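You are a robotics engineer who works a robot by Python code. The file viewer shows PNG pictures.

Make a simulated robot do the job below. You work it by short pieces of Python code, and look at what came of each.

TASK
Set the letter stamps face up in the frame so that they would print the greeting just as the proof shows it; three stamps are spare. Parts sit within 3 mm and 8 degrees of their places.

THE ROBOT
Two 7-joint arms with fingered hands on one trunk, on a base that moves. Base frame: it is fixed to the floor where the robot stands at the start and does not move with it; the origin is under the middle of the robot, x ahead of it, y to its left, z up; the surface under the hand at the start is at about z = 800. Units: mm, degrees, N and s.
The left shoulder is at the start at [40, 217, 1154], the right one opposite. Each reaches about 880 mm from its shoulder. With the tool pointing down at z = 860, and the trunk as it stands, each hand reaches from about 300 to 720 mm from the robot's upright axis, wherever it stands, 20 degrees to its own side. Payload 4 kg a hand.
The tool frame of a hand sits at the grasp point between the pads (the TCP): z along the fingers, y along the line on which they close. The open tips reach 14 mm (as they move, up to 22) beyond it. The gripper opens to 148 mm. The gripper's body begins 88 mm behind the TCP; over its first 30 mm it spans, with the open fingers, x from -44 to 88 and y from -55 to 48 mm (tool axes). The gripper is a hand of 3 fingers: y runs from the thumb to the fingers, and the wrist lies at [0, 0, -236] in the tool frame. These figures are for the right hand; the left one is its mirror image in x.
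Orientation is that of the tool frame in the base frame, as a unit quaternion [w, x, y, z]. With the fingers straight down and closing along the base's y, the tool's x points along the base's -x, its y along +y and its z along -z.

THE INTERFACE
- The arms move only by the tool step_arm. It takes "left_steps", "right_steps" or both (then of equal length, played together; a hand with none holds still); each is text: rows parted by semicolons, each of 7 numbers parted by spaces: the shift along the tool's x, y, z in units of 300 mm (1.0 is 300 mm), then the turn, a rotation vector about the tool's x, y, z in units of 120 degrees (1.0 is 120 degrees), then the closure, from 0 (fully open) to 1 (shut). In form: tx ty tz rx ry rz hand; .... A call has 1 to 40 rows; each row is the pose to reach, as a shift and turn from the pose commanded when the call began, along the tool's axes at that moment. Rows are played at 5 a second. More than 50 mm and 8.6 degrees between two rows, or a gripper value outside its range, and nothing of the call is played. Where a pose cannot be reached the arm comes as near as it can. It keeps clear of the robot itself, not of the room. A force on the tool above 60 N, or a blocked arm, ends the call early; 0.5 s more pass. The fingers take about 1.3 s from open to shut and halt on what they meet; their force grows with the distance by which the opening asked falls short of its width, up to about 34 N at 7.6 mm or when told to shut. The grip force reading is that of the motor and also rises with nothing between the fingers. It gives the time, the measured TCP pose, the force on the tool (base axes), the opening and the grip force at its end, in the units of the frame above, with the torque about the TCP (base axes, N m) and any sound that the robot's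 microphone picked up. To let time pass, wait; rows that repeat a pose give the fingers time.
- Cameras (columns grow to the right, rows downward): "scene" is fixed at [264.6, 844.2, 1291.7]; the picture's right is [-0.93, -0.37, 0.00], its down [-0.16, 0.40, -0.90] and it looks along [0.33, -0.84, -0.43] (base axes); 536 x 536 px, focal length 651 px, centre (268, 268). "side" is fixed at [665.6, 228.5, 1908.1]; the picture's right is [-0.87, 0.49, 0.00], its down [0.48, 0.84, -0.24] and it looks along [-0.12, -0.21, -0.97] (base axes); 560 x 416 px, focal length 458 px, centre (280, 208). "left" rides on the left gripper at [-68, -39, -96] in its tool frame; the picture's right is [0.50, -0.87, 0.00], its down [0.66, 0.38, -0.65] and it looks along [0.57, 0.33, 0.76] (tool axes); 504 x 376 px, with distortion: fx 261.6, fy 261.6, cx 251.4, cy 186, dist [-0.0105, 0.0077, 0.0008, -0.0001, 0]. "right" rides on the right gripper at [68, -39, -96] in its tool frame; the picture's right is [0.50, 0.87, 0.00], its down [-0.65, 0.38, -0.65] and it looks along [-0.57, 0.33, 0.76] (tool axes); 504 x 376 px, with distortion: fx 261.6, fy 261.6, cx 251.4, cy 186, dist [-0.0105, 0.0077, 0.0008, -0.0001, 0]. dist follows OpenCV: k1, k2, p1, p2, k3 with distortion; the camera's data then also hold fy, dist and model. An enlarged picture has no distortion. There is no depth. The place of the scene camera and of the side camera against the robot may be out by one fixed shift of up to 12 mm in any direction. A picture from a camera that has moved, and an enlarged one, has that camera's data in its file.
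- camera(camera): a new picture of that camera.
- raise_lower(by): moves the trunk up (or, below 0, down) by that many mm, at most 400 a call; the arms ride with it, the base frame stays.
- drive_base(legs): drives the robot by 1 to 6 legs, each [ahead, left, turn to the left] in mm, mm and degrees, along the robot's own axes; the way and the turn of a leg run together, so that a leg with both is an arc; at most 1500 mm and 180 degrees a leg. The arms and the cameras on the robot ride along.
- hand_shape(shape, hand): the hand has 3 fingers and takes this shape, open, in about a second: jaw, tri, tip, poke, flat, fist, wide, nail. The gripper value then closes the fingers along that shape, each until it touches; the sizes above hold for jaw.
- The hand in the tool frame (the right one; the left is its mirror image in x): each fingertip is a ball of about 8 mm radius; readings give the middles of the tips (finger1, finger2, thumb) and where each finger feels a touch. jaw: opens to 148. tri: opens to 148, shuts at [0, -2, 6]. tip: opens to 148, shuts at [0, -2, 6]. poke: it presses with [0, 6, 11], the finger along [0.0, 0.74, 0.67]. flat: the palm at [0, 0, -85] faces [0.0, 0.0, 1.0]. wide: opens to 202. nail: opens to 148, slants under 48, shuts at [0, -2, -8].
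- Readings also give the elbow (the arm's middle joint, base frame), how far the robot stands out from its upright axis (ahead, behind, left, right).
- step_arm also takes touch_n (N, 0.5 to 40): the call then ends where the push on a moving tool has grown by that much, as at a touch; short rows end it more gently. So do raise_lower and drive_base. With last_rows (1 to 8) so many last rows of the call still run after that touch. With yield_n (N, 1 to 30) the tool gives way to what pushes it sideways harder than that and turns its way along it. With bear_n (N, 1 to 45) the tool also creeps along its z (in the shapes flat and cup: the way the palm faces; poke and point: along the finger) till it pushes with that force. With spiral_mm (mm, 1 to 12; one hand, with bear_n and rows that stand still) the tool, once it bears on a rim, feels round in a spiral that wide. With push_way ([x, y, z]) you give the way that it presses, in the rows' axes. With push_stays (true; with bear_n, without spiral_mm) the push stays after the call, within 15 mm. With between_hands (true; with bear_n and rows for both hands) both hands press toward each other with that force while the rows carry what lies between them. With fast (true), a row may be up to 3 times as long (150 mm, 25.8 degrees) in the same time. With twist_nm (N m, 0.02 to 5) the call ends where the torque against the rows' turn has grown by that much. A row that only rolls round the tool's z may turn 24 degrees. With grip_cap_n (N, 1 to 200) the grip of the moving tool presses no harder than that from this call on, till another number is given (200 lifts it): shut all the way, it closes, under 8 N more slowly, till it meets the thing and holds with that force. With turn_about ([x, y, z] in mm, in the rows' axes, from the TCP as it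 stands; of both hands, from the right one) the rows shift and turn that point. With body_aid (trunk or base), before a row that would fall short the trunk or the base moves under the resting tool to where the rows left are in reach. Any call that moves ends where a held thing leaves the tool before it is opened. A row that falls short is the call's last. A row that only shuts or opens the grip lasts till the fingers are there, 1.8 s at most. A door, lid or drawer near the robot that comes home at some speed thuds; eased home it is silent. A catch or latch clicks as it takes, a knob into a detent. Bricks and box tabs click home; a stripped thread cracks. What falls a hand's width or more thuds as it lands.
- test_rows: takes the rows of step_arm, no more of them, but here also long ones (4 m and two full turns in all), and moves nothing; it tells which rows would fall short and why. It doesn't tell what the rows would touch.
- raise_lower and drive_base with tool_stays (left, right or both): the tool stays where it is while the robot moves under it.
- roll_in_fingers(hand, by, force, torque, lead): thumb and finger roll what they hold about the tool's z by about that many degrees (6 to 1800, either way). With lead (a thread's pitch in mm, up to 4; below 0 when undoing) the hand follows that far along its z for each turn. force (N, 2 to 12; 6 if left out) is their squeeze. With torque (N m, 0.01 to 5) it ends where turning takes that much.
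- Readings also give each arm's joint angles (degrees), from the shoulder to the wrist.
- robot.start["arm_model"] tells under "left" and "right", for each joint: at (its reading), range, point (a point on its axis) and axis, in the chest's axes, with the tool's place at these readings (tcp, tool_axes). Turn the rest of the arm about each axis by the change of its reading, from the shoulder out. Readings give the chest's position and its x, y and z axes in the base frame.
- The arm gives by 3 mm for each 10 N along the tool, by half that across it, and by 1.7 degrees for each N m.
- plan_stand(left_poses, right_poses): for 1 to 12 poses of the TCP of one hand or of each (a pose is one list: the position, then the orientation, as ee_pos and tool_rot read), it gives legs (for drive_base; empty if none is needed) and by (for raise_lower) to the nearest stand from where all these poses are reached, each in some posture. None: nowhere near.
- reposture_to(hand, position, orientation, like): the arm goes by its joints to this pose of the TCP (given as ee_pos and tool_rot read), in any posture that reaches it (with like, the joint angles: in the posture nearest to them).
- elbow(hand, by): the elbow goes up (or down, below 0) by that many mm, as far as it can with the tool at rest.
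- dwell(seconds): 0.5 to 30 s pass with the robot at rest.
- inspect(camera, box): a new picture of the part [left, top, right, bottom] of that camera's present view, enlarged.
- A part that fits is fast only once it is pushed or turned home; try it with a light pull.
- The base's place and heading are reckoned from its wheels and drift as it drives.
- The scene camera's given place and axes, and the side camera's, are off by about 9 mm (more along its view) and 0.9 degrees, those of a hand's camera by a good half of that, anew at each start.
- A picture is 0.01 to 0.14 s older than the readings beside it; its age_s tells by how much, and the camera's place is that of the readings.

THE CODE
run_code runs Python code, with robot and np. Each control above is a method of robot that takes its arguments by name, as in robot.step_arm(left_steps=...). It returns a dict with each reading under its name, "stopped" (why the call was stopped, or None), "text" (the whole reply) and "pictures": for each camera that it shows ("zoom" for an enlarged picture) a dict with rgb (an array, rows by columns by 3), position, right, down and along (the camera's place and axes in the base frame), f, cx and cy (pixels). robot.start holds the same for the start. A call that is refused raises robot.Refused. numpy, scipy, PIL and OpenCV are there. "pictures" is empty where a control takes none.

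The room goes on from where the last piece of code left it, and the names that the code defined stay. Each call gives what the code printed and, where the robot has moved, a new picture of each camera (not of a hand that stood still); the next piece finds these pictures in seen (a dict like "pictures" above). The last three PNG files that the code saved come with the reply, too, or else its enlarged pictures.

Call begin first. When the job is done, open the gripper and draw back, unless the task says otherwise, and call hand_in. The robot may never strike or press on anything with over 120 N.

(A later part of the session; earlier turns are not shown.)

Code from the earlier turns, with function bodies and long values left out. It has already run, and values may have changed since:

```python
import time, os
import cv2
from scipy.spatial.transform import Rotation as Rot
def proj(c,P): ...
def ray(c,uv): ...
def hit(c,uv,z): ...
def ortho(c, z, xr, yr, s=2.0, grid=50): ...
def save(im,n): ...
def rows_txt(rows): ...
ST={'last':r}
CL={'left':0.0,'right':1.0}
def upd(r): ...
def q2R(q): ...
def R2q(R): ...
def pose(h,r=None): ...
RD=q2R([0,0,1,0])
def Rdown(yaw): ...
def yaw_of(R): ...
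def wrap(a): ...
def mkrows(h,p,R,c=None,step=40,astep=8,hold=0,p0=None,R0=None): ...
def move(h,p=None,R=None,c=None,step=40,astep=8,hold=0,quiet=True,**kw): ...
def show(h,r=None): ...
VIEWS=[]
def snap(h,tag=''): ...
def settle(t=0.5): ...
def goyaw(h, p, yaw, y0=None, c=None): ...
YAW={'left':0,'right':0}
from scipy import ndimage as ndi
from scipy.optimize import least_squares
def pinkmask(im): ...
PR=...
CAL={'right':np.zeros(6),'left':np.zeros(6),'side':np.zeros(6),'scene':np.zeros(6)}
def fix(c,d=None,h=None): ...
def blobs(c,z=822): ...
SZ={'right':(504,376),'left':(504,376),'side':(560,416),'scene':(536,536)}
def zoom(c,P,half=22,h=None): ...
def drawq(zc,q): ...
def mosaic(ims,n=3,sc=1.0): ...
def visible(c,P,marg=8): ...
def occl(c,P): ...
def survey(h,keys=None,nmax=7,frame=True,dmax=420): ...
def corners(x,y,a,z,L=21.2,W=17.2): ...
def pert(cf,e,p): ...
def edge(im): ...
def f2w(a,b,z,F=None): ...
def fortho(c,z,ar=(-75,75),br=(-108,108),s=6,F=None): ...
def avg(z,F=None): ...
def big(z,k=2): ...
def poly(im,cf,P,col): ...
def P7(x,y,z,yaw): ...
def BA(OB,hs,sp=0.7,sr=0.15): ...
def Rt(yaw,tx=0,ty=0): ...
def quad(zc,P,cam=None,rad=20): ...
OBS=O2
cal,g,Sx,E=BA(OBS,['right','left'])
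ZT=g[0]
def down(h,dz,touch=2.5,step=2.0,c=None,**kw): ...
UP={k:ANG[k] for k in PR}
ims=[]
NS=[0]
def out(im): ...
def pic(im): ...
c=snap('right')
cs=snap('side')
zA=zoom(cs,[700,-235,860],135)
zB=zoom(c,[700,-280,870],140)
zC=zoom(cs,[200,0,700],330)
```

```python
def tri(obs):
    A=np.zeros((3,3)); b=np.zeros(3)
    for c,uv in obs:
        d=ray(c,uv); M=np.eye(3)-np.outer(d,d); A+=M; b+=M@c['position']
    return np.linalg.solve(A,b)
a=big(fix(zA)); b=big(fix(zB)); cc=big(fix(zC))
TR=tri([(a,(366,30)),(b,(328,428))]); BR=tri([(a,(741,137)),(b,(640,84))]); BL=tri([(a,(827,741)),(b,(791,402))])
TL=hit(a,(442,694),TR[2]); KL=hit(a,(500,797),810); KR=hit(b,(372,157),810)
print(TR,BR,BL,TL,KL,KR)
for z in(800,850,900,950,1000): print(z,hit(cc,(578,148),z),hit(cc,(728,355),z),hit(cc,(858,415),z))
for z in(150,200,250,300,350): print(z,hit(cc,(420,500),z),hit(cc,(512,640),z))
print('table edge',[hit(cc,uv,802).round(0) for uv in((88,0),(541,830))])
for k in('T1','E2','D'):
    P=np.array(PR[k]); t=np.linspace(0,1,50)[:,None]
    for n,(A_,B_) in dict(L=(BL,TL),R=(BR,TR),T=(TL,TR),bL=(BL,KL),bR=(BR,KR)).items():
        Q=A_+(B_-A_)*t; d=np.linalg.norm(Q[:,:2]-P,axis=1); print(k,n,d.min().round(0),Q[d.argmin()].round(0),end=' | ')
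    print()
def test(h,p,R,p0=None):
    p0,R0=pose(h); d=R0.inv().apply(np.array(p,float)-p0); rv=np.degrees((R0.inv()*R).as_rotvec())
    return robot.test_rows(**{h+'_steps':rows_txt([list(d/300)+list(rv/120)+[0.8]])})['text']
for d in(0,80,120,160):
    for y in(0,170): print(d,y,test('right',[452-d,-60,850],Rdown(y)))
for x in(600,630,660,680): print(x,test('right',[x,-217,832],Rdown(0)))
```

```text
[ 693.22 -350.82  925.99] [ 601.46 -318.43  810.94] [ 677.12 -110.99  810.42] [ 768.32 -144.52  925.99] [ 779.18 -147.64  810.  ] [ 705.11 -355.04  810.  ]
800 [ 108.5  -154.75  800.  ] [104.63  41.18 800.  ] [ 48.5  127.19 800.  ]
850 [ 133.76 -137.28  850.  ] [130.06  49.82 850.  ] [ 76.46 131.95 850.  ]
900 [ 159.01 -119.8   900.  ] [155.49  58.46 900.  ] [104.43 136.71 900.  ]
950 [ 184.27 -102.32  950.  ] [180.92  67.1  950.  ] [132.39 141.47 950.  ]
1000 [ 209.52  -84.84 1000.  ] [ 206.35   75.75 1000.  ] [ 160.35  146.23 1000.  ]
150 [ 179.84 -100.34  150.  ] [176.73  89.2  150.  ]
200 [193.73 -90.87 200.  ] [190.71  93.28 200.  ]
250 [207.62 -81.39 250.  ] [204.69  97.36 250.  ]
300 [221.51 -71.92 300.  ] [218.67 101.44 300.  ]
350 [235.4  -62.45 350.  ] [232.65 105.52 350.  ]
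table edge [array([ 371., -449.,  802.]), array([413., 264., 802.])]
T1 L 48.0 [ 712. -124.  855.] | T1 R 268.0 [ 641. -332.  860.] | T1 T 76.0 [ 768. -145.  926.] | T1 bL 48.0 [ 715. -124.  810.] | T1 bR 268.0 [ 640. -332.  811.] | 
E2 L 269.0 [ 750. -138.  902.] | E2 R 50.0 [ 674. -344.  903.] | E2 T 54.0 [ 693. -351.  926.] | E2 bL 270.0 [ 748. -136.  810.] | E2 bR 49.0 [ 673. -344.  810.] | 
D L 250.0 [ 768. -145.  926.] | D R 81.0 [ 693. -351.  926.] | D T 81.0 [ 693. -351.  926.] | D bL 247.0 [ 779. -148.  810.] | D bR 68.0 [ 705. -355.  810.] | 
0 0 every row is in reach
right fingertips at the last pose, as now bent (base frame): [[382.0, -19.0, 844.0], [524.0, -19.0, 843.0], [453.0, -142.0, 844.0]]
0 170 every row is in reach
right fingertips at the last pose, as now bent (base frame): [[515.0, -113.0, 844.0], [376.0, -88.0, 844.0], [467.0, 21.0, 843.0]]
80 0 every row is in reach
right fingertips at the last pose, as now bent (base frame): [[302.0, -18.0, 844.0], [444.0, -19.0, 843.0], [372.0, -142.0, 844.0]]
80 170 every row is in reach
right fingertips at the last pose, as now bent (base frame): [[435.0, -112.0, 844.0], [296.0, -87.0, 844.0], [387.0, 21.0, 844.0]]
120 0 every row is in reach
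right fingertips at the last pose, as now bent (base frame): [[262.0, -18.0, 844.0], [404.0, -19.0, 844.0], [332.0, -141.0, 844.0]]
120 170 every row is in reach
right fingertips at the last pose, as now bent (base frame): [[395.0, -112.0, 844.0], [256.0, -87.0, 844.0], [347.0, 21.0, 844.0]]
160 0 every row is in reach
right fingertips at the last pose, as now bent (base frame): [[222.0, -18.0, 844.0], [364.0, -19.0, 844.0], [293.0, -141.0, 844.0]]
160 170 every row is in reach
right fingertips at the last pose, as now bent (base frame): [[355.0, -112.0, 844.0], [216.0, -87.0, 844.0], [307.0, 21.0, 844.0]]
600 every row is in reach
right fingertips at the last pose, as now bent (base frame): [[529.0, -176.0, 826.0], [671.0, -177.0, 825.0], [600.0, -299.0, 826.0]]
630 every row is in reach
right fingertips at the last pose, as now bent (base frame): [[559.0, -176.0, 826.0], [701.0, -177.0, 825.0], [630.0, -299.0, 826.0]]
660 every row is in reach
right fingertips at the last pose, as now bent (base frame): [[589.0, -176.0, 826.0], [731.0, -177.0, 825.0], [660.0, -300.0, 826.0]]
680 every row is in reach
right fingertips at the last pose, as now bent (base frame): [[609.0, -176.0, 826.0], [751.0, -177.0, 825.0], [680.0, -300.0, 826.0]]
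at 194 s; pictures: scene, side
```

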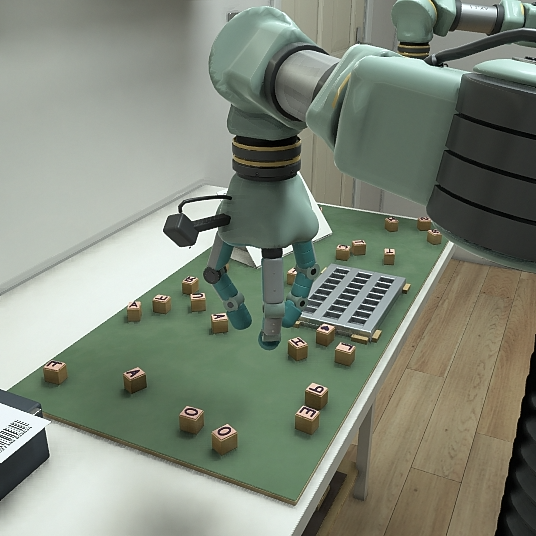

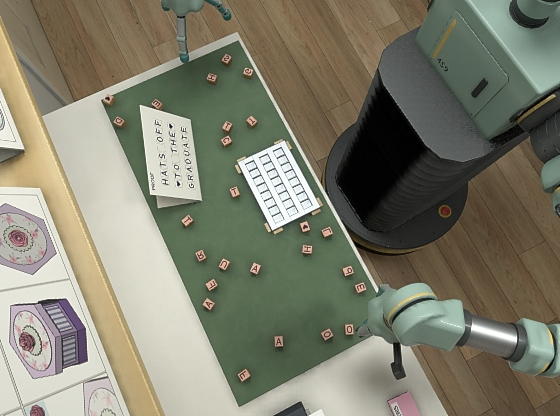

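```python
MNT={}
for h,sx in(('right',1),('left',-1)):
    Rs=Rot.from_matrix([v['R'].inv().as_matrix()@np.stack([v['right'],v['down'],v['along']],1) for v in VIEWS if v['h']==h]).mean()
    t=np.array([sx*68.3,-39.4,-96.0]); d=CAL[h]
    MNT[h]=(t+Rs.apply(d[:3]),Rs*Rot.from_rotvec(np.radians(d[3:])),t,Rs)
CMD={h:pose(h) for h in('left','right')}
def camat(z,p,R):
    t,Rm=MNT[z['h']][:2]; o=dict(z); o['position']=p+R.apply(t); o['right'],o['down'],o['along']=(R*Rm).as_matrix().T; return o
def toolfromcam(c):
    t,Rm=MNT[c['h']][2:]; R=Rot.from_matrix(np.stack([c['right'],c['down'],c['along']],1))*Rm.inv(); return c['position']-R.apply(t),R
def go(h,p=None,R=None,c=None,step=30,astep=7,hold=0,ease=True,**kw):
    p0,R0=CMD[h]; p=p0 if p is None else np.array(p,float); R=R0 if R is None else R; c=CL[h] if c is None else c
    d=R0.inv().apply(p-p0); rv=np.degrees((R0.inv()*R).as_rotvec())
    n=int(max(1,np.ceil(np.linalg.norm(d)/step),np.ceil(np.linalg.norm(rv)/astep)))
    fs=list(np.arange(1,n+1)/n)
    if ease and n>=2: fs=[0.4/n]+fs[:-1]+[1-0.4/n,1]
    rows=[list(d*f/300)+list(rv*f/120)+[c] for f in fs]; rows+=[rows[-1]]*hold
    assert len(rows)<=40,len(rows)
    r=upd(robot.step_arm(**{h+'_steps':rows_txt(rows)},**kw)); CL[h]=c
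    pm,Rm=pose(h)
    if r['stopped']:
        u=(p-p0); f=np.clip((pm-p0)@u/max(u@u,1e-9),0,1) if u@u>1e-6 else 1
        CMD[h]=(p0+u*f,R0*Rot.from_rotvec(np.radians(rv*f)))
        if 'as much as was asked' not in r['stopped']: print('!!',h,r['stopped'],pm,r[h+'_contact_force'])
    else: CMD[h]=(p,R)
    return r
def sync(h,k=0.3,t=0.5):
    r=settle(t); pm,Rm=pose(h); p0,R0=CMD[h]; e=pm-p0; rv=(Rm*R0.inv()).as_rotvec()
    if np.linalg.norm(e)>4 or np.degrees(np.linalg.norm(rv))>1.5: print('!! off',h,e,np.degrees(rv)); k=1
    CMD[h]=(p0+k*e,Rot.from_rotvec(k*rv)*R0); return e,np.degrees(rv)
def travel(h,p,yaw,c=None,tilt=(0,0),**kw):
    p0,R0=CMD[h]; y0=YAW[h]; n=int(max(1,np.ceil(abs(yaw-y0)/150)))
    for k in range(1,n+1):
        r=go(h,p0+(np.array(p)-p0)*k/n,Rt(y0+(yaw-y0)*k/n,*tilt),c=c,**kw)
        if r['stopped']: raise RuntimeError(r['stopped'])
    YAW[h]=yaw; return sync(h)
def zoomT(h,P,half,p=None,R=None):
    """enlarged picture around the world point P; the camera is put at the tracked pose"""
    if p is None: p,R=CMD[h]
    c=camat(dict(h=h,f=261.6,cx=251.4,cy=186.),p,R); W,H=SZ[h]; P=np.asarray(P,float)
    dist=(P-c['position'])@c['along']; u,v=proj(c,P)
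    hh=min(max(half*c['f']/dist,H/12/1.3),H/2); hw=min(hh*W/H,W/2); u=np.clip(u,hw,W-hw); v=np.clip(v,hh,H-hh)
    r=robot.inspect(camera=h,box=[int(round(u-hw)),int(round(v-hh)),int(round(u+hw)),int(round(v+hh))])
    z=dict(r['pictures']['zoom']); z['h']=h; z['raw']=toolfromcam(z)
    return camat(z,p,R)
def pnp(cf,q,P,up,tilt_sd=20):
    """pose of the pink face: centre, rotation (x = letter top, z = up)"""
    ang=up+((q['ang']-up+90)%180-90); C=corners(0,0,0,0,20.97,16.96); R0=Rot.from_euler('z',ang,degrees=True)
    od=[np.argmin(np.linalg.norm(q['xy']-(R0.apply(cc)[:2]+q['c']),axis=1)) for cc in C]
    def f(x):
        R=Rot.from_rotvec(np.radians(x[3:]))*R0
        return np.r_[((proj(cf,R.apply(C)+x[:3])-q['uv'][od])/0.3).ravel(),x[3:5]/tilt_sd]
    s=least_squares(f,np.r_[q['c'],P[2],0,0,0]); x=s.x
    return x[:3],Rot.from_rotvec(np.radians(x[3:]))*R0,float(np.sqrt(np.mean(s.fun[:8]**2))*.3)
def hd(R): x=R.apply([1,0,0]); return float(np.degrees(np.arctan2(x[1],x[0])))
GOFF={'right':np.array([0,-3.35]),'left':np.array([0,-3.35])}; GZ=2.0   # TCP this far above the pink face at the grasp
def hover(h,k,yaw,z=865,c=0.7,high=None):
    off=Rdown(yaw).apply([*GOFF[h],0]); p=np.array([*PR[k],z])-off
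    if high: travel(h,[p[0],p[1],high],yaw,c=c)
    e=travel(h,p,yaw,c=c)
    P=[*PR[k],ZT]; zc=zoomT(h,P,20); q=quad(zc,P,cam=zc); pc,Rs,rms=pnp(zc,q,P,UP[k],0.05)
    print('hover',k,'seen',pc-P,'dyaw %.2f rms %.2f q %.2f'%(wrap(hd(Rs)-UP[k]),rms,q['q']),'read-cmd',e[0],'cam-cmd',zc['raw'][0]-CMD[h][0])
    return pc,hd(Rs),drawq(zc,q)
sync('left',0.5); sync('right',0.5)
travel('left',[430,350,1000],90)
pc,a,im=hover('right','T4',104.1,high=930); pic(im); show('right'); print(ST['last']['right_fingertips'])
```

```text
hover T4 seen [ 2.67 -0.37  1.55] dyaw -0.05 rms 0.92 q 0.60 read-cmd [ 0.29  0.24 -0.7 ] cam-cmd [-2.36  0.79 -1.29]
right p [ 465.9 -229.1  864.3] yaw 104.1 z [-0.  0. -1.] F [0.2, -0.2, -0.1] w 44.2 gf 0.1 J [89.4, 46.9, -97.4, 110.0, -123.5, 99.4, 18.8]
[[26.3, 14.9, 5.9], [-26.3, 15.1, 6.5], [0.5, -31.0, 6.0]]
at 204 s; pictures: scene, right, left, side, v0003.png
```

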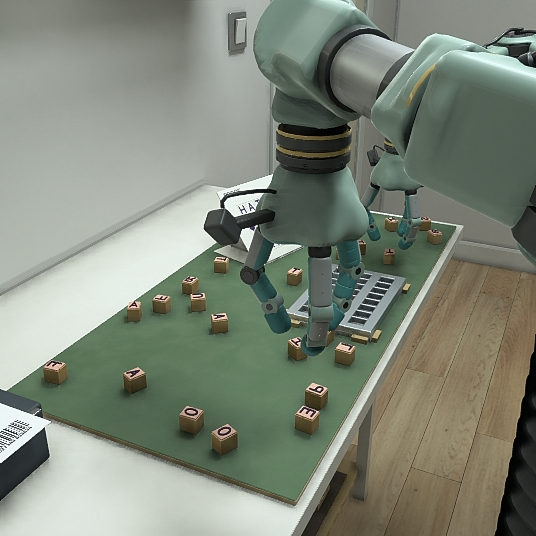

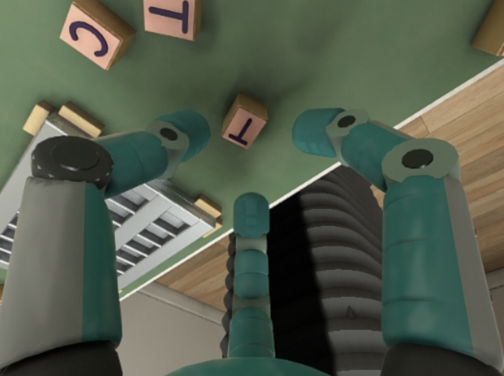

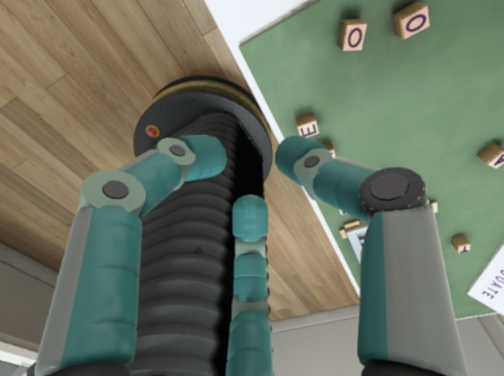

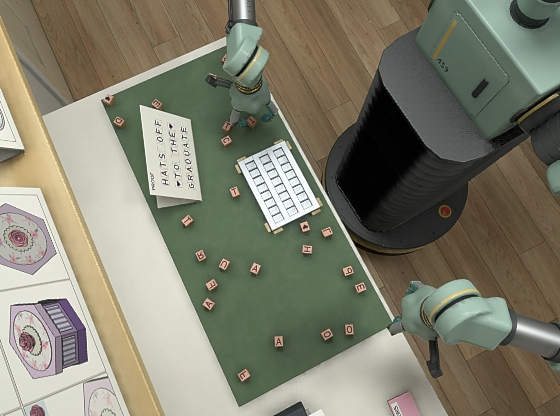

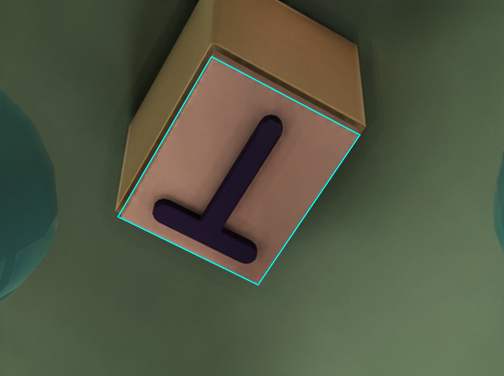

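```python
P=[*PR['T4'],ZT]; zc=zoomT('right',P,20)
im=fortho(zc,pc[2],(-14,14),(-14,14),25,F=[pc[0],pc[1],a]); im=np.clip(im.astype(float)*1.7,0,255).astype(np.uint8)
pic(im)
f=im.astype(float)
print(f[300:400,110:170:2].mean(0).T.round(0)); print(f[300:400,540:620:2].mean(0).T.round(0)); print(f[590:670:2,300:400].mean(1).T.round(0))
```

```text
[[ 94.  93.  92.  91.  91.  91.  90.  89.  87.  87.  88.  93. 117. 165. 204. 218. 221. 222. 223. 223. 223. 223. 223. 224. 224. 223. 223. 223. 223. 223.]
 [113. 112. 112. 111. 110. 110. 110. 108. 107. 105. 102.  97. 106. 136. 161. 165. 165. 165. 165. 166. 166. 166. 166. 166. 166. 166. 166. 165. 166. 166.]
 [ 82.  82.  81.  80.  80.  80.  80.  79.  77.  76.  73.  69.  78. 110. 134. 139. 138. 138. 138. 138. 138. 138. 138. 138. 138. 138. 138. 138. 137. 138.]]
[[255. 255. 255. 255. 255. 255. 255. 255. 248. 223. 209. 203. 164. 117. 105. 111. 112. 113. 154. 223. 227. 191. 181. 182. 183. 182. 182. 183. 184. 184. 185.
  185. 185. 184. 184. 183. 183. 182. 182. 181.]
 [204. 205. 205. 205. 206. 207. 209. 207. 189. 167. 158. 157. 125.  85.  77.  84.  84.  83. 120. 186. 191. 158. 152. 154. 155. 155. 155. 156. 156. 156. 157.
  157. 157. 158. 157. 157. 157. 156. 156. 156.]
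 [171. 172. 172. 172. 173. 173. 175. 173. 155. 133. 124. 124.  94.  53.  45.  51.  49.  41.  69. 126. 127.  95.  91.  96.  97.  96.  96.  97.  97.  98.  98.
   99.  99.  99.  98.  98.  98.  98.  98.  97.]]
[[224. 225. 226. 226. 226. 226. 226. 224. 224. 217. 207. 200. 189. 184. 183. 182. 181. 168. 130.  98.  94.  98. 100. 100. 121. 184. 232. 228. 211. 205. 205.
  205. 206. 205. 205. 205. 205. 204. 204. 203.]
 [166. 167. 168. 169. 169. 169. 168. 167. 167. 161. 153. 146. 137. 133. 133. 133. 135. 128.  97.  72.  71.  77.  77.  74.  90. 146. 187. 179. 162. 156. 157.
  157. 157. 157. 156. 156. 156. 155. 155. 155.]
 [139. 140. 140. 141. 141. 141. 141. 139. 138. 131. 122. 115. 106. 102. 103. 103. 106. 101.  71.  46.  44.  48.  46.  38.  46.  92. 125. 114.  99.  96. 100.
  101. 102. 102. 101. 101. 101. 101. 100. 100.]]
at 204 s; pictures: v0004.png
```

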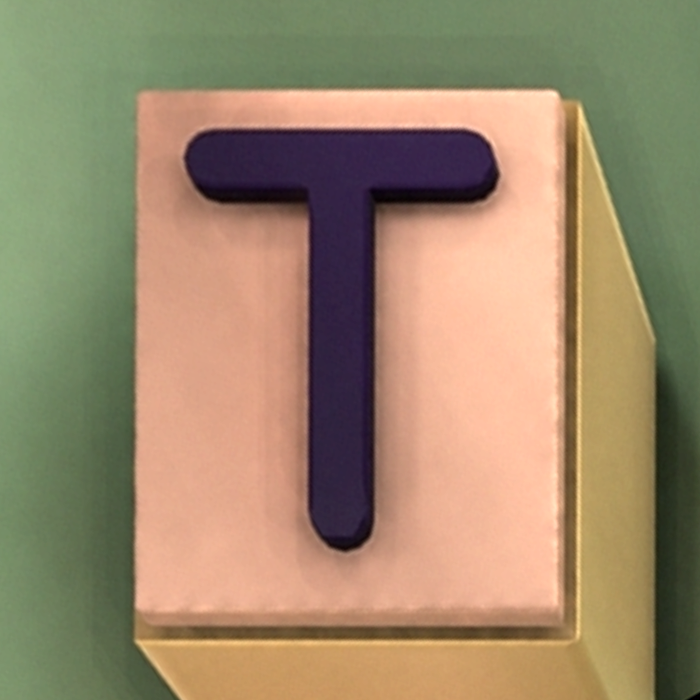

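```python
DIM=dict(L=21.0,W=17.0,t=1.5,H=22.0,WL=22.0,WW=18.0)
def medges(pc,Rs,cam,D):
    """visible outline edges in the stamp's frame: (A,B,kind)"""
    v=Rs.inv().apply(cam['position']-pc); Ed=[]
    l,w,t,H,wl,ww=D['L']/2,D['W']/2,D['t'],D['H'],D['WL']/2,D['WW']/2
    vis={}
    for ax,s in((0,1),(0,-1),(1,1),(1,-1)):
        near=s*v[ax]>(l,w)[ax]; vis[ax,s]=s*v[ax]>(wl,ww)[ax]
        z=-t if near else 0
        Ed.append(((s*l,-w,z),(s*l,w,z),'p') if ax==0 else ((-l,s*w,z),(l,s*w,z),'p'))
    for (ax,s),vv in vis.items():
        if vv: Ed.append(((s*wl,-ww,-H),(s*wl,ww,-H),'b') if ax==0 else ((-wl,s*ww,-H),(wl,s*ww,-H),'b'))
    for sx in(1,-1):
        for sy in(1,-1):
            if vis[0,sx]!=vis[1,sy]: Ed.append(((sx*(wl-.08),sy*(ww-.08),-t-1),(sx*(wl-.08),sy*(ww-.08),-H+0.5),'v'))
    return [(np.array(a,float),np.array(b,float),k) for a,b,k in Ed]
def feats(rgb):
    im=cv2.GaussianBlur(rgb.astype(np.float32),(0,0),0.8)+2; R,G,B=im[...,0],im[...,1],im[...,2]
    pink=((R/G>1.12)&(B/G>0.74)&(B/G<1.08)&(R/B>1.17)&(R>45)).astype(np.float32)
    warm=((R/G>1.03)&(R/B>1.22)).astype(np.float32); teal=((R/G<0.68)&(B/G>0.8)).astype(np.float32)
    return im,pink,warm,teal
def epts(cf,FE,pc,Rs,rng,D=DIM,kinds='pbv'):
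    im,pink,warm,teal=FE; H,W=pink.shape; pts=[]; ppm=cf['f']/((pc-cf['position'])@cf['along'])
    for ei,(A,B,k) in enumerate(medges(pc,Rs,cf,D)):
        if k not in kinds: continue
        ua,ub=proj(cf,pc+Rs.apply([A,B])); ln=np.linalg.norm(ub-ua)
        if ln<12: continue
        t=(ub-ua)/ln; n=np.array([t[1],-t[0]]); cen=proj(cf,pc+Rs.apply([0,0,-0.7 if k=='p' else -11]))
        if n@(ua-cen)<0: n=-n
        m=int(rng*ppm)+5; ds=np.arange(-m,m+.1,0.5); fs=np.linspace(0.07,0.93,24)
        U=proj(cf,pc+Rs.apply(A+(B-A)*fs[:,None]))[:,None]+ds[None,:,None]*n
        ok=(U.min((1,2))>1)&(U[...,0].max(1)<W-1)&(U[...,1].max(1)<H-1); co=[U[...,1]-.5,U[...,0]-.5]
        cl=ndi.map_coordinates(pink if k=='p' else warm,co,order=1); tl=ndi.map_coordinates(teal,co,order=1)
        pr=np.stack([ndi.map_coordinates(im[...,i],co,order=1) for i in range(3)],-1)
        g=np.linalg.norm(ndi.gaussian_filter1d(pr,1.5,axis=1,order=1),axis=2)
        st=-ndi.gaussian_filter1d(cl,4,axis=1,order=1)*10
        for i in np.nonzero(ok)[0]:
            j0=np.argmax(st[i,8:-8]*(1-0.15*(ds[8:-8]/m)**2))+8
            if st[i,j0]<0.75: continue
            if k!='p' and tl[i,j0:j0+12].max()>0.5: continue
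            j=np.argmax(g[i,j0-4:j0+5])+j0-4
            if g[i,j]<0.8: continue
            w_=g[i,j-3:j+4]**2; d=(ds[j-3:j+4]*w_).sum()/w_.sum()
            pts.append((ei,U[i,len(ds)//2]+d*n,n,k))
    return pts
def eres(cf,pts,pc,Rs,D,Ed=None):
    Ed=Ed or medges(pc,Rs,cf,D); o=np.zeros(len(pts)); ids=np.array([p[0] for p in pts]); UV=np.array([p[1] for p in pts]); N=np.array([p[2] for p in pts])
    for ei in set(ids):
        if ei>=len(Ed): continue
        ua,ub=proj(cf,pc+Rs.apply([Ed[ei][0],Ed[ei][1]])); t=(ub-ua)/np.linalg.norm(ub-ua); n=np.array([t[1],-t[0]]); m=ids==ei
        o[m]=((UV[m]-ua)@n)*np.sign(N[m][0]@n)
    return o
def fitstamp(cf,P,up,tilt_sd=10,Rs=None,init=True):
    FE=feats(cf['rgb']); P=np.array(P,float); Rs=Rs or Rot.from_euler('z',up,degrees=True); pc=P.copy()
    if init:
        H,W=FE[1].shape; uu,vv=np.meshgrid(np.arange(W)+.5,np.arange(H)+.5); XY=hit(cf,np.stack([uu,vv],-1),P[2]-0.7)[...,:2]
        m=cv2.morphologyEx(FE[1].astype(np.uint8),cv2.MORPH_OPEN,np.ones((5,5),np.uint8)); n,l=cv2.connectedComponents(m); dd=np.linalg.norm(XY-P[:2],axis=-1)
        ar=[0]+[(dd[l==i]<11).sum() for i in range(1,n)]
        if max(ar)<300: return None
        ib=np.argmax(ar); (cx,cy),(w,hh),a=cv2.minAreaRect(XY[l==ib].astype(np.float32))
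        if 15<min(w,hh) and max(w,hh)<24.5:
            if w<hh: a+=90
            pc[:2]=cx,cy; Rs=Rot.from_euler('z',up+((a-up+90)%180-90),degrees=True)
    R0=Rot.from_euler('z',hd(Rs),degrees=True); x=np.r_[pc,np.degrees((Rs*R0.inv()).as_rotvec())]
    for rng,kinds in((1.5,'p'),(2.0,'pbv'),(0.7,'pbv'),(0.3,'pbv')):
        Rc=Rot.from_rotvec(np.radians(x[3:]))*R0; pts=epts(cf,FE,x[:3],Rc,rng,DIM,kinds)
        if len(pts)<20: return None
        wt=np.array([0.5 if p[3]=='p' else 0.8 for p in pts]); Ed=medges(x[:3],Rc,cf,DIM)
        f=lambda x:np.r_[eres(cf,pts,x[:3],Rot.from_rotvec(np.radians(x[3:]))*R0,DIM,Ed)/wt,x[3:5]/tilt_sd*3,(x[2]-P[2])/3]
        x=least_squares(f,x,loss='soft_l1',x_scale='jac',max_nfev=20).x
        s=least_squares(f,x,loss='cauchy',x_scale='jac',max_nfev=15); x=s.x
    Rs=Rot.from_rotvec(np.radians(x[3:]))*R0; e=s.fun[:len(pts)]*wt
    return dict(p=x[:3],R=Rs,pts=pts,med=float(np.median(abs(e))),n={k:int(sum((p[3]==k) and abs(v)<1.5 for p,v in zip(pts,e))) for k in'pbv'},e=e)
def drawfit(cf,s,im=None):
    im=cf['rgb'].copy() if im is None else im
    if s:
        for A,B,k in medges(s['p'],s['R'],cf,DIM): poly(im,cf,s['p']+s['R'].apply([A,B]),(0,255,255))
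    return im
# sizes, from the calibration pictures with known poses
data=[]
for vi,k,z,q in OBS[::2]:
    cf=pert(fix(z),E[vi],z['p']); pc_=np.array([*Sx[k][:2],ZT]); Rs=Rot.from_euler('z',Sx[k][2],degrees=True)
    if np.linalg.norm(cf['position']-pc_)<260: data.append((cf,epts(cf,feats(cf['rgb']),pc_,Rs,0.8),pc_,Rs))
keys=list(DIM)
def f(x): return np.concatenate([eres(cf,pts,pc_,Rs,dict(zip(keys,x))) for cf,pts,pc_,Rs in data if len(pts)])
s=least_squares(f,[DIM[k] for k in keys],loss='cauchy',f_scale=0.5); print(len(data),dict(zip(keys,s.x.round(2))),np.median(abs(s.fun)))
DIM.update(zip(keys,s.x))
zc=zoomT('right',[*PR['T4'],ZT-8],24); t0=time.time(); s=fitstamp(zc,P,UP['T4']); print(time.time()-t0,s['p']-P,s['R'].apply([0,0,1])*57.3,hd(s['R']),s['med'],s['n'])
pic(drawfit(big(zc),s))
```

```text
18 {'L': np.float64(20.96), 'W': np.float64(16.94), 't': np.float64(1.47), 'H': np.float64(21.09), 'WL': np.float64(22.18), 'WW': np.float64(18.16)} 0.4288718291464374
0.6320436000823975 [ 2.32 -0.19  0.94] [-0.31  0.12 57.3 ] 103.7396848816629 0.11947338946669027 {'p': 96, 'b': 48, 'v': 48}
at 204 s; pictures: v0005.png
```

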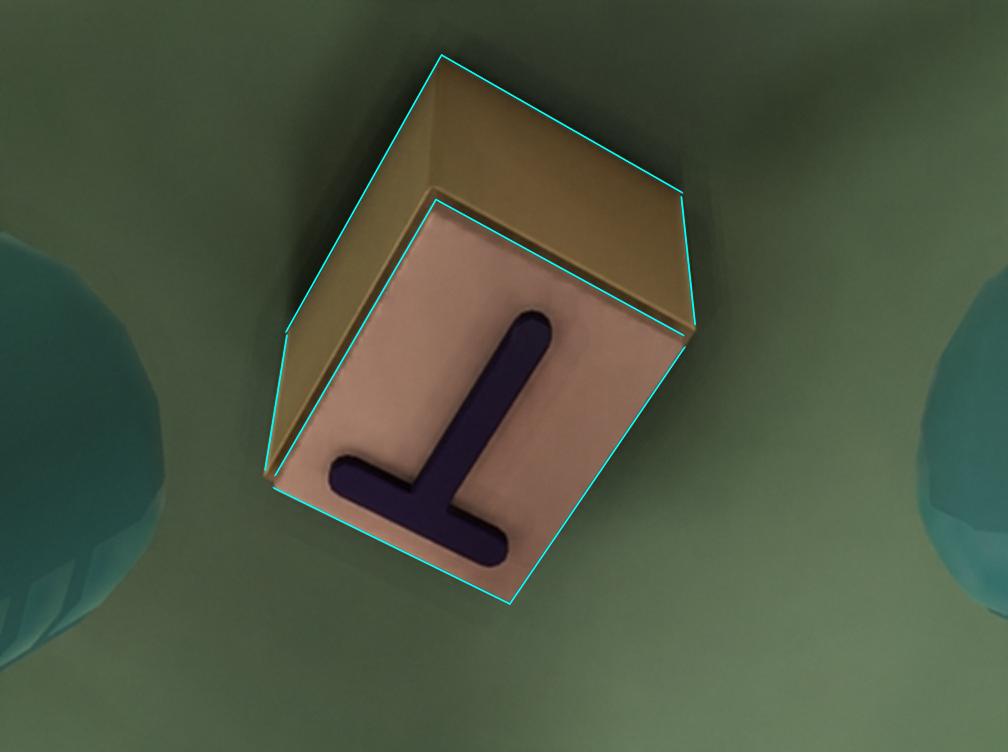

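```python
GZ=1.5
def intool(h,s):
    p,R=CMD[h]; t=R.inv().apply(s['p']-p); Rr=(R*RD.inv()).inv()*s['R']
    return t,Rr
def rep(h,s,tag=''):
    t,Rr=intool(h,s); print(tag,'in tool',t,'yaw %.1f'%hd(Rr),'tilt',(Rr.apply([0,0,1])[:2]*57.3).round(1),'med %.2f'%s['med'],s['n'])
h='right'; yaw=hd(s['R']); R=Rdown(yaw); pg=s['p']-R.apply([*GOFF[h],0])+[0,0,GZ]
go(h,pg+[0,0,22],R,hold=1); YAW[h]=yaw
r=go(h,pg,R,step=4,touch_n=3); print(r['stopped']); settle(); show(h)
z1=zoomT(h,s['p']-[0,0,8],26); s1=fitstamp(z1,s['p'],yaw); rep(h,s1,'before')
r=go(h,c=1.0,grip_cap_n=6); r=settle(1.0); show(h); print(r['text'])
z2=zoomT(h,s['p']-[0,0,8],26); s2=fitstamp(z2,s['p'],yaw); rep(h,s2,'closed')
pic(mosaic([drawfit(z1,s1),drawfit(z2,s2)],2,1.4))
```

```text
None
right p [ 466.5 -228.6  832. ] yaw 103.6 z [-0.01  0.   -1.  ] F [0.9, 0.5, -0.2] w 44.2 gf 0.1 J [85.6, 46.2, -98.1, 108.3, -125.5, 96.1, 20.1]
before in tool [-0.31 -3.22  1.37] yaw 0.2 tilt [0.3 0.4] med 0.12 {'p': 72, 'b': 48, 'v': 48}
right p [ 466.5 -228.7  832. ] yaw 103.6 z [-0.01  0.   -1.  ] F [-0.7, 0.7, -0.2] w 19.7 gf 4.1 J [85.6, 46.2, -98.1, 108.3, -125.5, 96.1, 20.1]
t: 209.5
left_ee_pos: [428.2, 352.3, 999.1]
left_tool_rot: [0.001, 0.708, -0.707, 0.0]
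left_contact_force: [0.9, 0.4, -0.4]
left_mean force: [0.07, 0.02, 0.25]
left_ft_torque: [-0.03, -0.03, 0.01]
left_gripper_width: 30.8
left_grip_force: 0.1
left_shape: jaw
left_fingertips: [[-20.2, 11.2, 5.9], [20.0, 12.1, 6.2], [-0.2, -23.4, 5.8]]
left_joint angles: [111.7, 64.3, -101.0, 111.6, -116.9, 115.9, 8.2]
left_elbow: [214.2, 533.2, 1211.0]
right_ee_pos: [466.5, -228.7, 832.0]
right_tool_rot: [0.001, 0.786, -0.619, -0.004]
right_contact_force: [-0.7, 0.7, -0.2]
right_mean force: [0.34, -0.04, 0.05]
right_ft_torque: [-0.02, 0.0, 0.0]
right_gripper_width: 19.7
right_grip_force: 4.1
right_shape: jaw
right_fingertips: [[14.1, 8.1, 4.7], [-9.9, 6.2, 3.3], [-0.7, -17.4, 5.1]]
right_touch: [[12.2, 3.2, 4.7], [-3.9, 2.0, 3.7], [2.4, -11.5, 5.0]]
right_joint angles: [85.6, 46.2, -98.1, 108.3, -125.5, 96.1, 20.1]
right_elbow: [312.7, -458.9, 1118.8]
trunk travel left (down, up): [-317.0, 189.0]
robot x, y, heading: [3.3, 0.1, 0.1]
stands out: [546.0, 276.0, 605.0, 528.0]
chest position: [4.0, 0.0, 1144.5]
chest axes: [[1.0, 0.0, -0.0042], [0.0, 1.0, -0.0005], [0.0042, 0.0005, 1.0]]
closed in tool [ 6.61 -3.18  0.46] yaw 31.8 tilt [-3.7 -0.9] med 0.08 {'p': 81, 'b': 24, 'v': 23}
at 210 s; pictures: scene, right, side, v0006.png
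```

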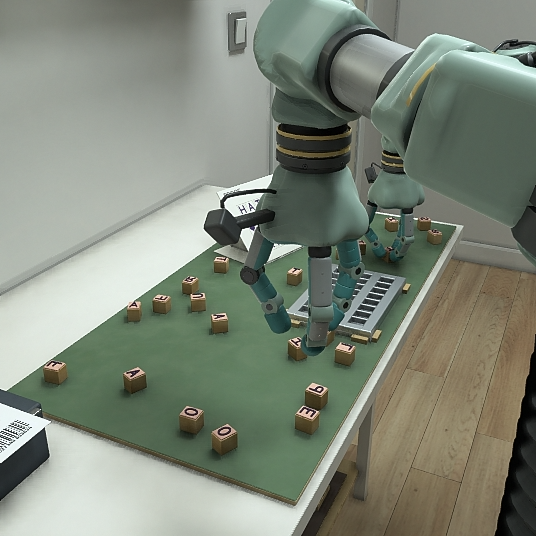

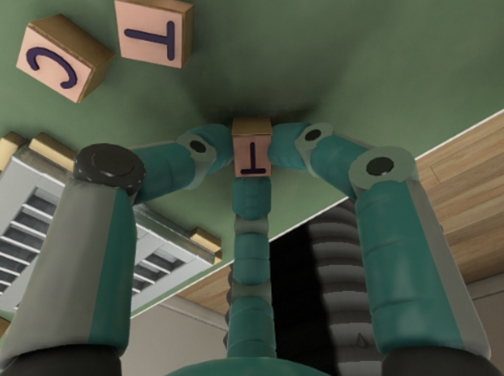

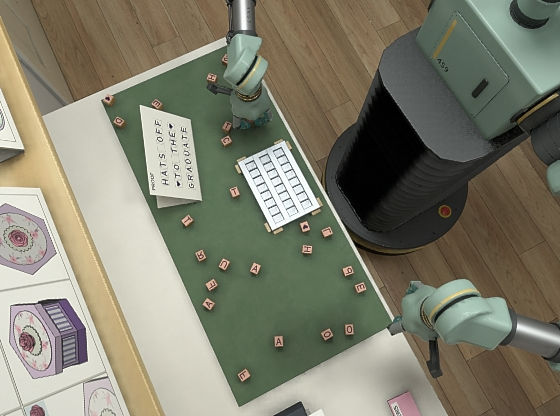

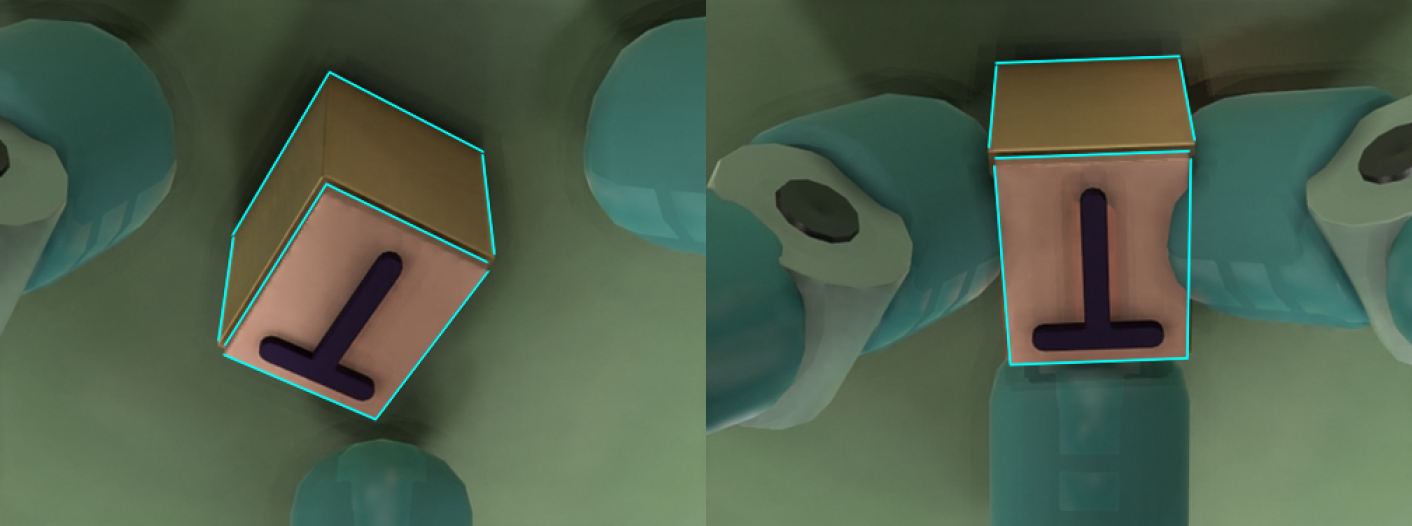

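```python
go(h,c=0.62,hold=3); settle()
z1=zoomT(h,s2['p']-[0,0,8],26); s=fitstamp(z1,s2['p'],hd(s2['R'])); rep(h,s,'released')
PR['T4']=tuple(s['p'][:2]); UP['T4']=hd(s['R'])
GOFF['right']=np.array([0,5.5]); GOFF['left']=np.array([0,5.5])
p,R=CMD[h]; go(h,p+[0,0,28],R,step=10)
yaw=hd(s['R']); R=Rdown(yaw); pg=s['p']-R.apply([*GOFF[h],0])+[0,0,GZ]
travel(h,pg+[0,0,28],yaw,c=0.68)
z1=zoomT(h,s['p']-[0,0,8],26); s=fitstamp(z1,s['p'],yaw); rep(h,s,'hover')
yaw=hd(s['R']); R=Rdown(yaw); pg=s['p']-R.apply([*GOFF[h],0])+[0,0,GZ]
go(h,pg+[0,0,22],R,hold=1); YAW[h]=yaw
r=go(h,pg,R,step=4,touch_n=3); print(r['stopped']); settle(); show(h)
z1=zoomT(h,s['p']-[0,0,8],26); s1=fitstamp(z1,s['p'],yaw); rep(h,s1,'before')
r=go(h,c=1.0,grip_cap_n=6); r=settle(1.0); show(h); print(r['right_fingertips'],r.get('right_touch'))
z2=zoomT(h,s['p']-[0,0,8],26); s2=fitstamp(z2,s['p'],yaw); rep(h,s2,'closed')
pic(mosaic([drawfit(z1,s1),drawfit(z2,s2)],2,1.4))
```

```text
released in tool [ 5.41 -3.18  1.44] yaw 26.3 tilt [0.2 0.3] med 0.05 {'p': 96, 'b': 24, 'v': 48}
hover in tool [ 0.52  5.75 29.45] yaw -0.4 tilt [0.2 0.6] med 0.28 {'p': 91, 'b': 48, 'v': 48}
None
right p [ 476.7 -231.1  832.4] yaw 129.8 z [ 0.  0. -1.] F [-0.2, 0.4, 0.2] w 45.9 gf 0.1 J [89.2, 45.4, -103.0, 106.6, -121.9, 91.7, -5.3]
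before in tool [-0.7   5.39  1.6 ] yaw -0.5 tilt [0.3 0.8] med 0.31 {'p': 79, 'b': 48, 'v': 48}
right p [ 476.7 -231.1  832.5] yaw 129.8 z [ 0.  0. -1.] F [-0.1, 1.0, 0.2] w 12.2 gf 6.3 J [89.2, 45.4, -103.0, 106.6, -121.9, 91.7, -5.3]
[[16.3, 8.7, 5.0], [-16.1, 9.7, 5.5], [-0.1, -4.9, 4.4]] [[10.2, 8.2, 4.8], [-11.0, 9.1, 5.4], [-0.2, 1.0, 4.6]]
closed in tool [-1.58 10.61  2.26] yaw 2.0 tilt [3.  3.5] med 0.15 {'p': 90, 'b': 0, 'v': 1}
at 222 s; pictures: scene, right, side, v0007.png
```

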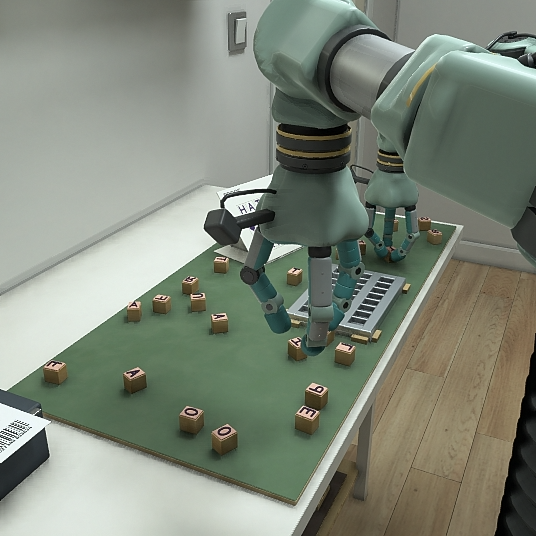

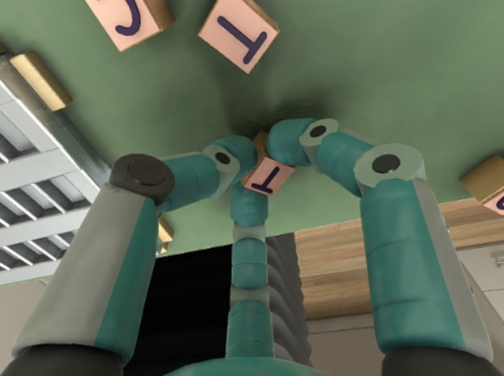

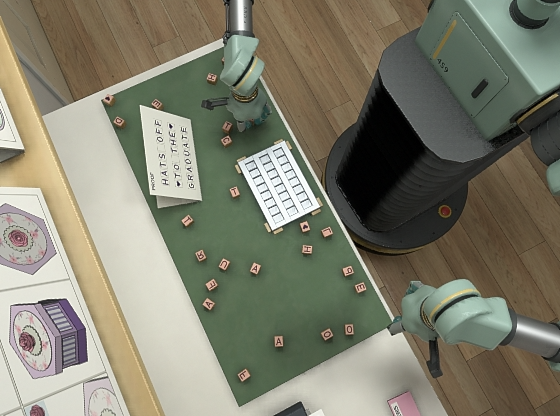

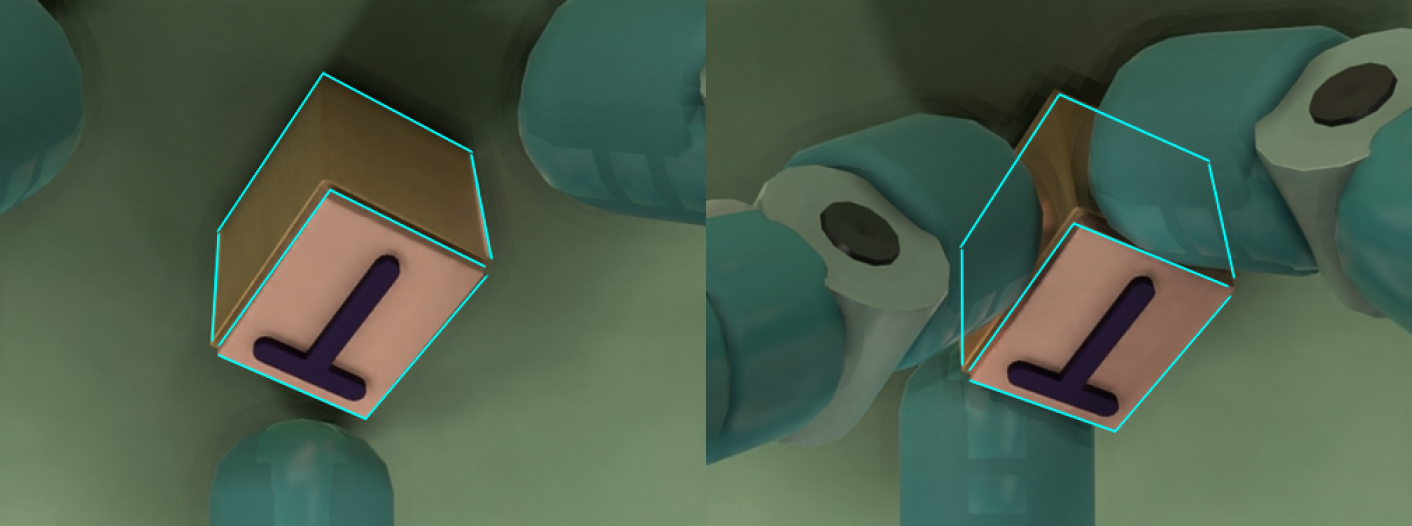

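```python
# third finger = the one opposite the camera.  Stamp frame is turned by TH against the hand.
def third_dir(h): return np.array([-0.866,0.5,0]) if h=='right' else np.array([0.866,0.5,0])
def hand_yaw(h,up,mode):
    # mode 0: third finger on the stamp's right side (heading up-90); mode 1: on its left side
    base=30 if h=='right' else 150     # heading of the third finger at hand yaw 0
    return up+(-90 if mode==0 else 90)-base
def inrange(h,y):
    lo=-62 if h=='right' else -105
    return (y-lo)%360+lo
def relpose(h,s,mode):
    """stamp in grip axes: along (away from third finger), across, depth; yaw and tilts"""
    p,R=CMD[h]; e1=-R.apply(third_dir(h)); e3=-R.apply([0,0,1]); e2=np.cross(e3,e1); d=s['p']-p; n=s['R'].apply([0,0,1]); y=s['R'].apply([0,1,0])*(1 if mode==0 else -1)
    return np.array([d@e1,d@e2,-d@e3,np.degrees(np.arctan2(y@e2,y@e1)),np.degrees(np.arcsin(n@e1)),np.degrees(np.arcsin(n@e2))])
def see(h,s,half=26,tilt_sd=10):
    z=zoomT(h,s['p']-[0,0,8],half); s2=fitstamp(z,s['p'],hd(s['R']),tilt_sd); return s2,drawfit(z,s2)
def rep(h,s,mode,tag=''): print(tag,'along/across/depth/yaw/tiltA/tiltX',relpose(h,s,mode).round(2),'med %.2f'%s['med'],s['n'])
def approach(h,s,mode,off,c=0.68,gz=1.5):
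    for it in range(2):
        yaw=inrange(h,hand_yaw(h,hd(s['R']),mode)); R=Rdown(yaw); pg=s['p']+R.apply(third_dir(h))*off+[0,0,gz]
        if it==0:
            travel(h,pg+[0,0,28],yaw,c=c); s,_=see(h,s,tilt_sd=0.5)
    go(h,pg+[0,0,22],R,hold=1); YAW[h]=yaw
    r=go(h,pg,R,step=4,touch_n=3)
    if r['stopped']: print('touch on the way down',r['stopped'])
    settle(); s,im=see(h,s,tilt_sd=0.5); rep(h,s,mode,'open'); return s,im
go(h,c=0.66,hold=3); settle(); s,_=see(h,s2); print(intool(h,s)[0],hd(intool(h,s)[1]))
go(h,CMD[h][0]+[0,0,28],step=10)
ims=[]
s,im=approach(h,s,1,9.0); ims.append(im)
for cap,cc in((3,1.0),):
    r=go(h,c=cc,grip_cap_n=cap); r=settle(0.5); print(r['right_gripper_width'],r['right_grip_force'],r['right_fingertips'],r.get('right_touch'))
    s,im=see(h,s); rep(h,s,1,'closed'); ims.append(im)
    r=settle(3); s,im=see(h,s); rep(h,s,1,'3 s later'); print(r['right_grip_force'],r['right_fingertips'])
    go(h,CMD[h][0]+[0,0,15],step=5); r=settle(); s['p']+=[0,0,15]; s,im=see(h,s); rep(h,s,1,'lifted'); ims.append(im)
    r=settle(5); s,im=see(h,s); rep(h,s,1,'5 s later'); print(r['right_grip_force'],r['right_fingertips'])
pic(mosaic(ims,3))
```

```text
[-0.07  8.25  1.67] 0.47282232494002413
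open along/across/depth/yaw/tiltA/tiltX [ 9.12  0.31  1.6  -0.19 -0.1  -0.02] med 0.05 {'p': 96, 'b': 24, 'v': 48}
17.0 3.1 [[19.0, 10.9, 6.2], [-5.1, 2.1, 6.2], [0.5, -19.7, 6.5]] [[14.8, 4.8, 5.5], [2.3, -0.5, 6.9], [3.6, -14.1, 6.1]]
closed along/across/depth/yaw/tiltA/tiltX [12.7  -0.04  0.88  0.09  8.95 -0.12] med 0.13 {'p': 95, 'b': 24, 'v': 48}
3 s later along/across/depth/yaw/tiltA/tiltX [16.91  0.04  0.7   2.05 10.39  0.04] med 0.14 {'p': 96, 'b': 24, 'v': 48}
2.5 [[17.5, 10.2, 6.2], [-0.7, 0.4, 4.2], [0.8, -19.8, 6.0]]
lifted along/across/depth/yaw/tiltA/tiltX [16.89 -0.    0.67  2.22  9.51 -0.08] med 0.10 {'p': 96, 'b': 24, 'v': 48}
5 s later along/across/depth/yaw/tiltA/tiltX [17.01  0.07  0.71  2.2  10.32 -0.04] med 0.11 {'p': 96, 'b': 24, 'v': 48}
3.4 [[17.5, 10.2, 6.2], [-0.3, 0.5, 4.8], [0.8, -19.8, 6.0]]
at 245 s; pictures: scene, right, side, v0008.png
```

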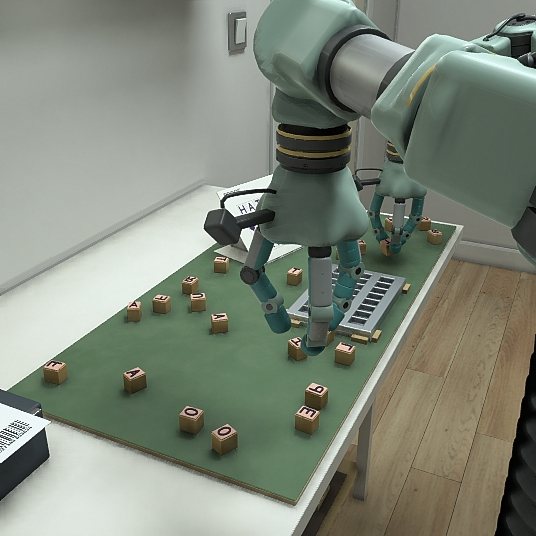

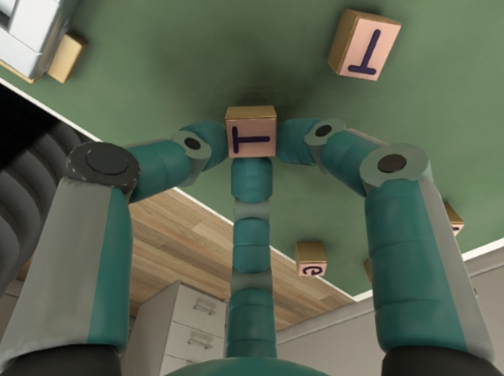

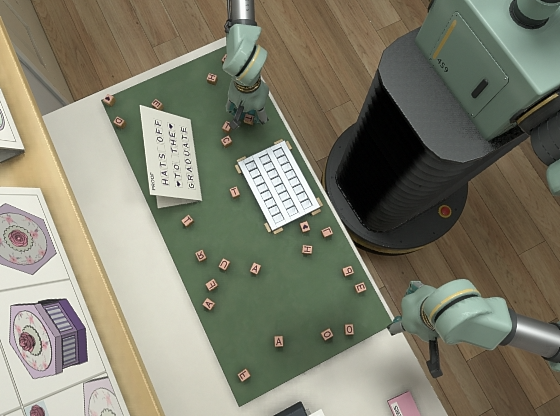

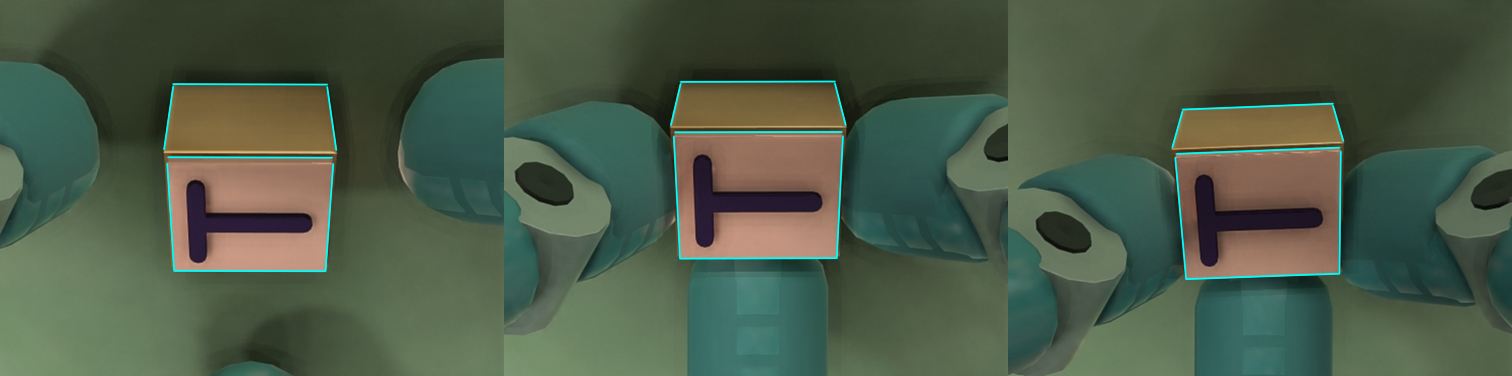

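```python
r=go(h,CMD[h][0]+[0,0,-15],step=3,touch_n=2.5); print(r['stopped'])
go(h,c=0.66,hold=3); settle(); s['p']-=[0,0,15]; s,_=see(h,s); rep(h,s,1,'released')
go(h,CMD[h][0]+[0,0,28],step=10)
ims=[]
s,im=approach(h,s,1,10.5); ims.append(im)
r=go(h,c=0.86,grip_cap_n=8); r=settle(0.5); print(r['right_gripper_width'],r['right_grip_force'],r['right_fingertips'],r.get('right_touch'))
s,im=see(h,s); rep(h,s,1,'closed'); ims.append(im)
r=settle(3); s,im=see(h,s); rep(h,s,1,'3 s later'); print(r['right_grip_force'],r['right_fingertips'])
go(h,CMD[h][0]+[0,0,8],step=4); r=settle(); s['p']+=[0,0,8]; s,im=see(h,s); rep(h,s,1,'lifted'); ims.append(im)
r=settle(5); s,im=see(h,s); rep(h,s,1,'5 s later'); print(r['right_grip_force'],r['right_fingertips'],r.get('right_touch'))
pic(mosaic(ims,3))
```

```text
None
released along/across/depth/yaw/tiltA/tiltX [13.08 -0.02  1.46  1.63 -0.05  0.01] med 0.04 {'p': 96, 'b': 24, 'v': 48}
open along/across/depth/yaw/tiltA/tiltX [10.28 -0.31  1.14  0.08 -0.06 -0.01] med 0.05 {'p': 96, 'b': 24, 'v': 48}
23.5 8.3 [[14.5, 11.2, 5.1], [-7.4, 4.9, 0.1], [-0.4, -19.3, 5.0]] [[11.6, 5.9, 4.5], None, [2.4, -14.2, 5.4]]
closed along/across/depth/yaw/tiltA/tiltX [ 7.56  0.17  0.88 -5.65  0.45  1.69] med 0.11 {'p': 74, 'b': 24, 'v': 34}
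3 s later along/across/depth/yaw/tiltA/tiltX [ 8.59  0.21  1.31 -0.87 -0.19  0.71] med 0.14 {'p': 75, 'b': 24, 'v': 33}
7.9 [[15.8, 10.1, 5.3], [-7.4, 4.9, 0.1], [-0.4, -19.3, 5.0]]
lifted along/across/depth/yaw/tiltA/tiltX [ 8.63  0.26  1.31 -0.58 -0.96  0.92] med 0.13 {'p': 75, 'b': 24, 'v': 33}
5 s later along/across/depth/yaw/tiltA/tiltX [ 8.99  0.48  1.33  0.45 -1.17  1.06] med 0.14 {'p': 76, 'b': 24, 'v': 34}
8.1 [[17.1, 8.8, 5.2], [-7.4, 4.9, 0.1], [0.4, -18.2, 5.9]] [[14.4, 4.0, 5.7], None, [3.2, -15.0, 5.6]]
at 266 s; pictures: scene, right, side, v0009.png
```

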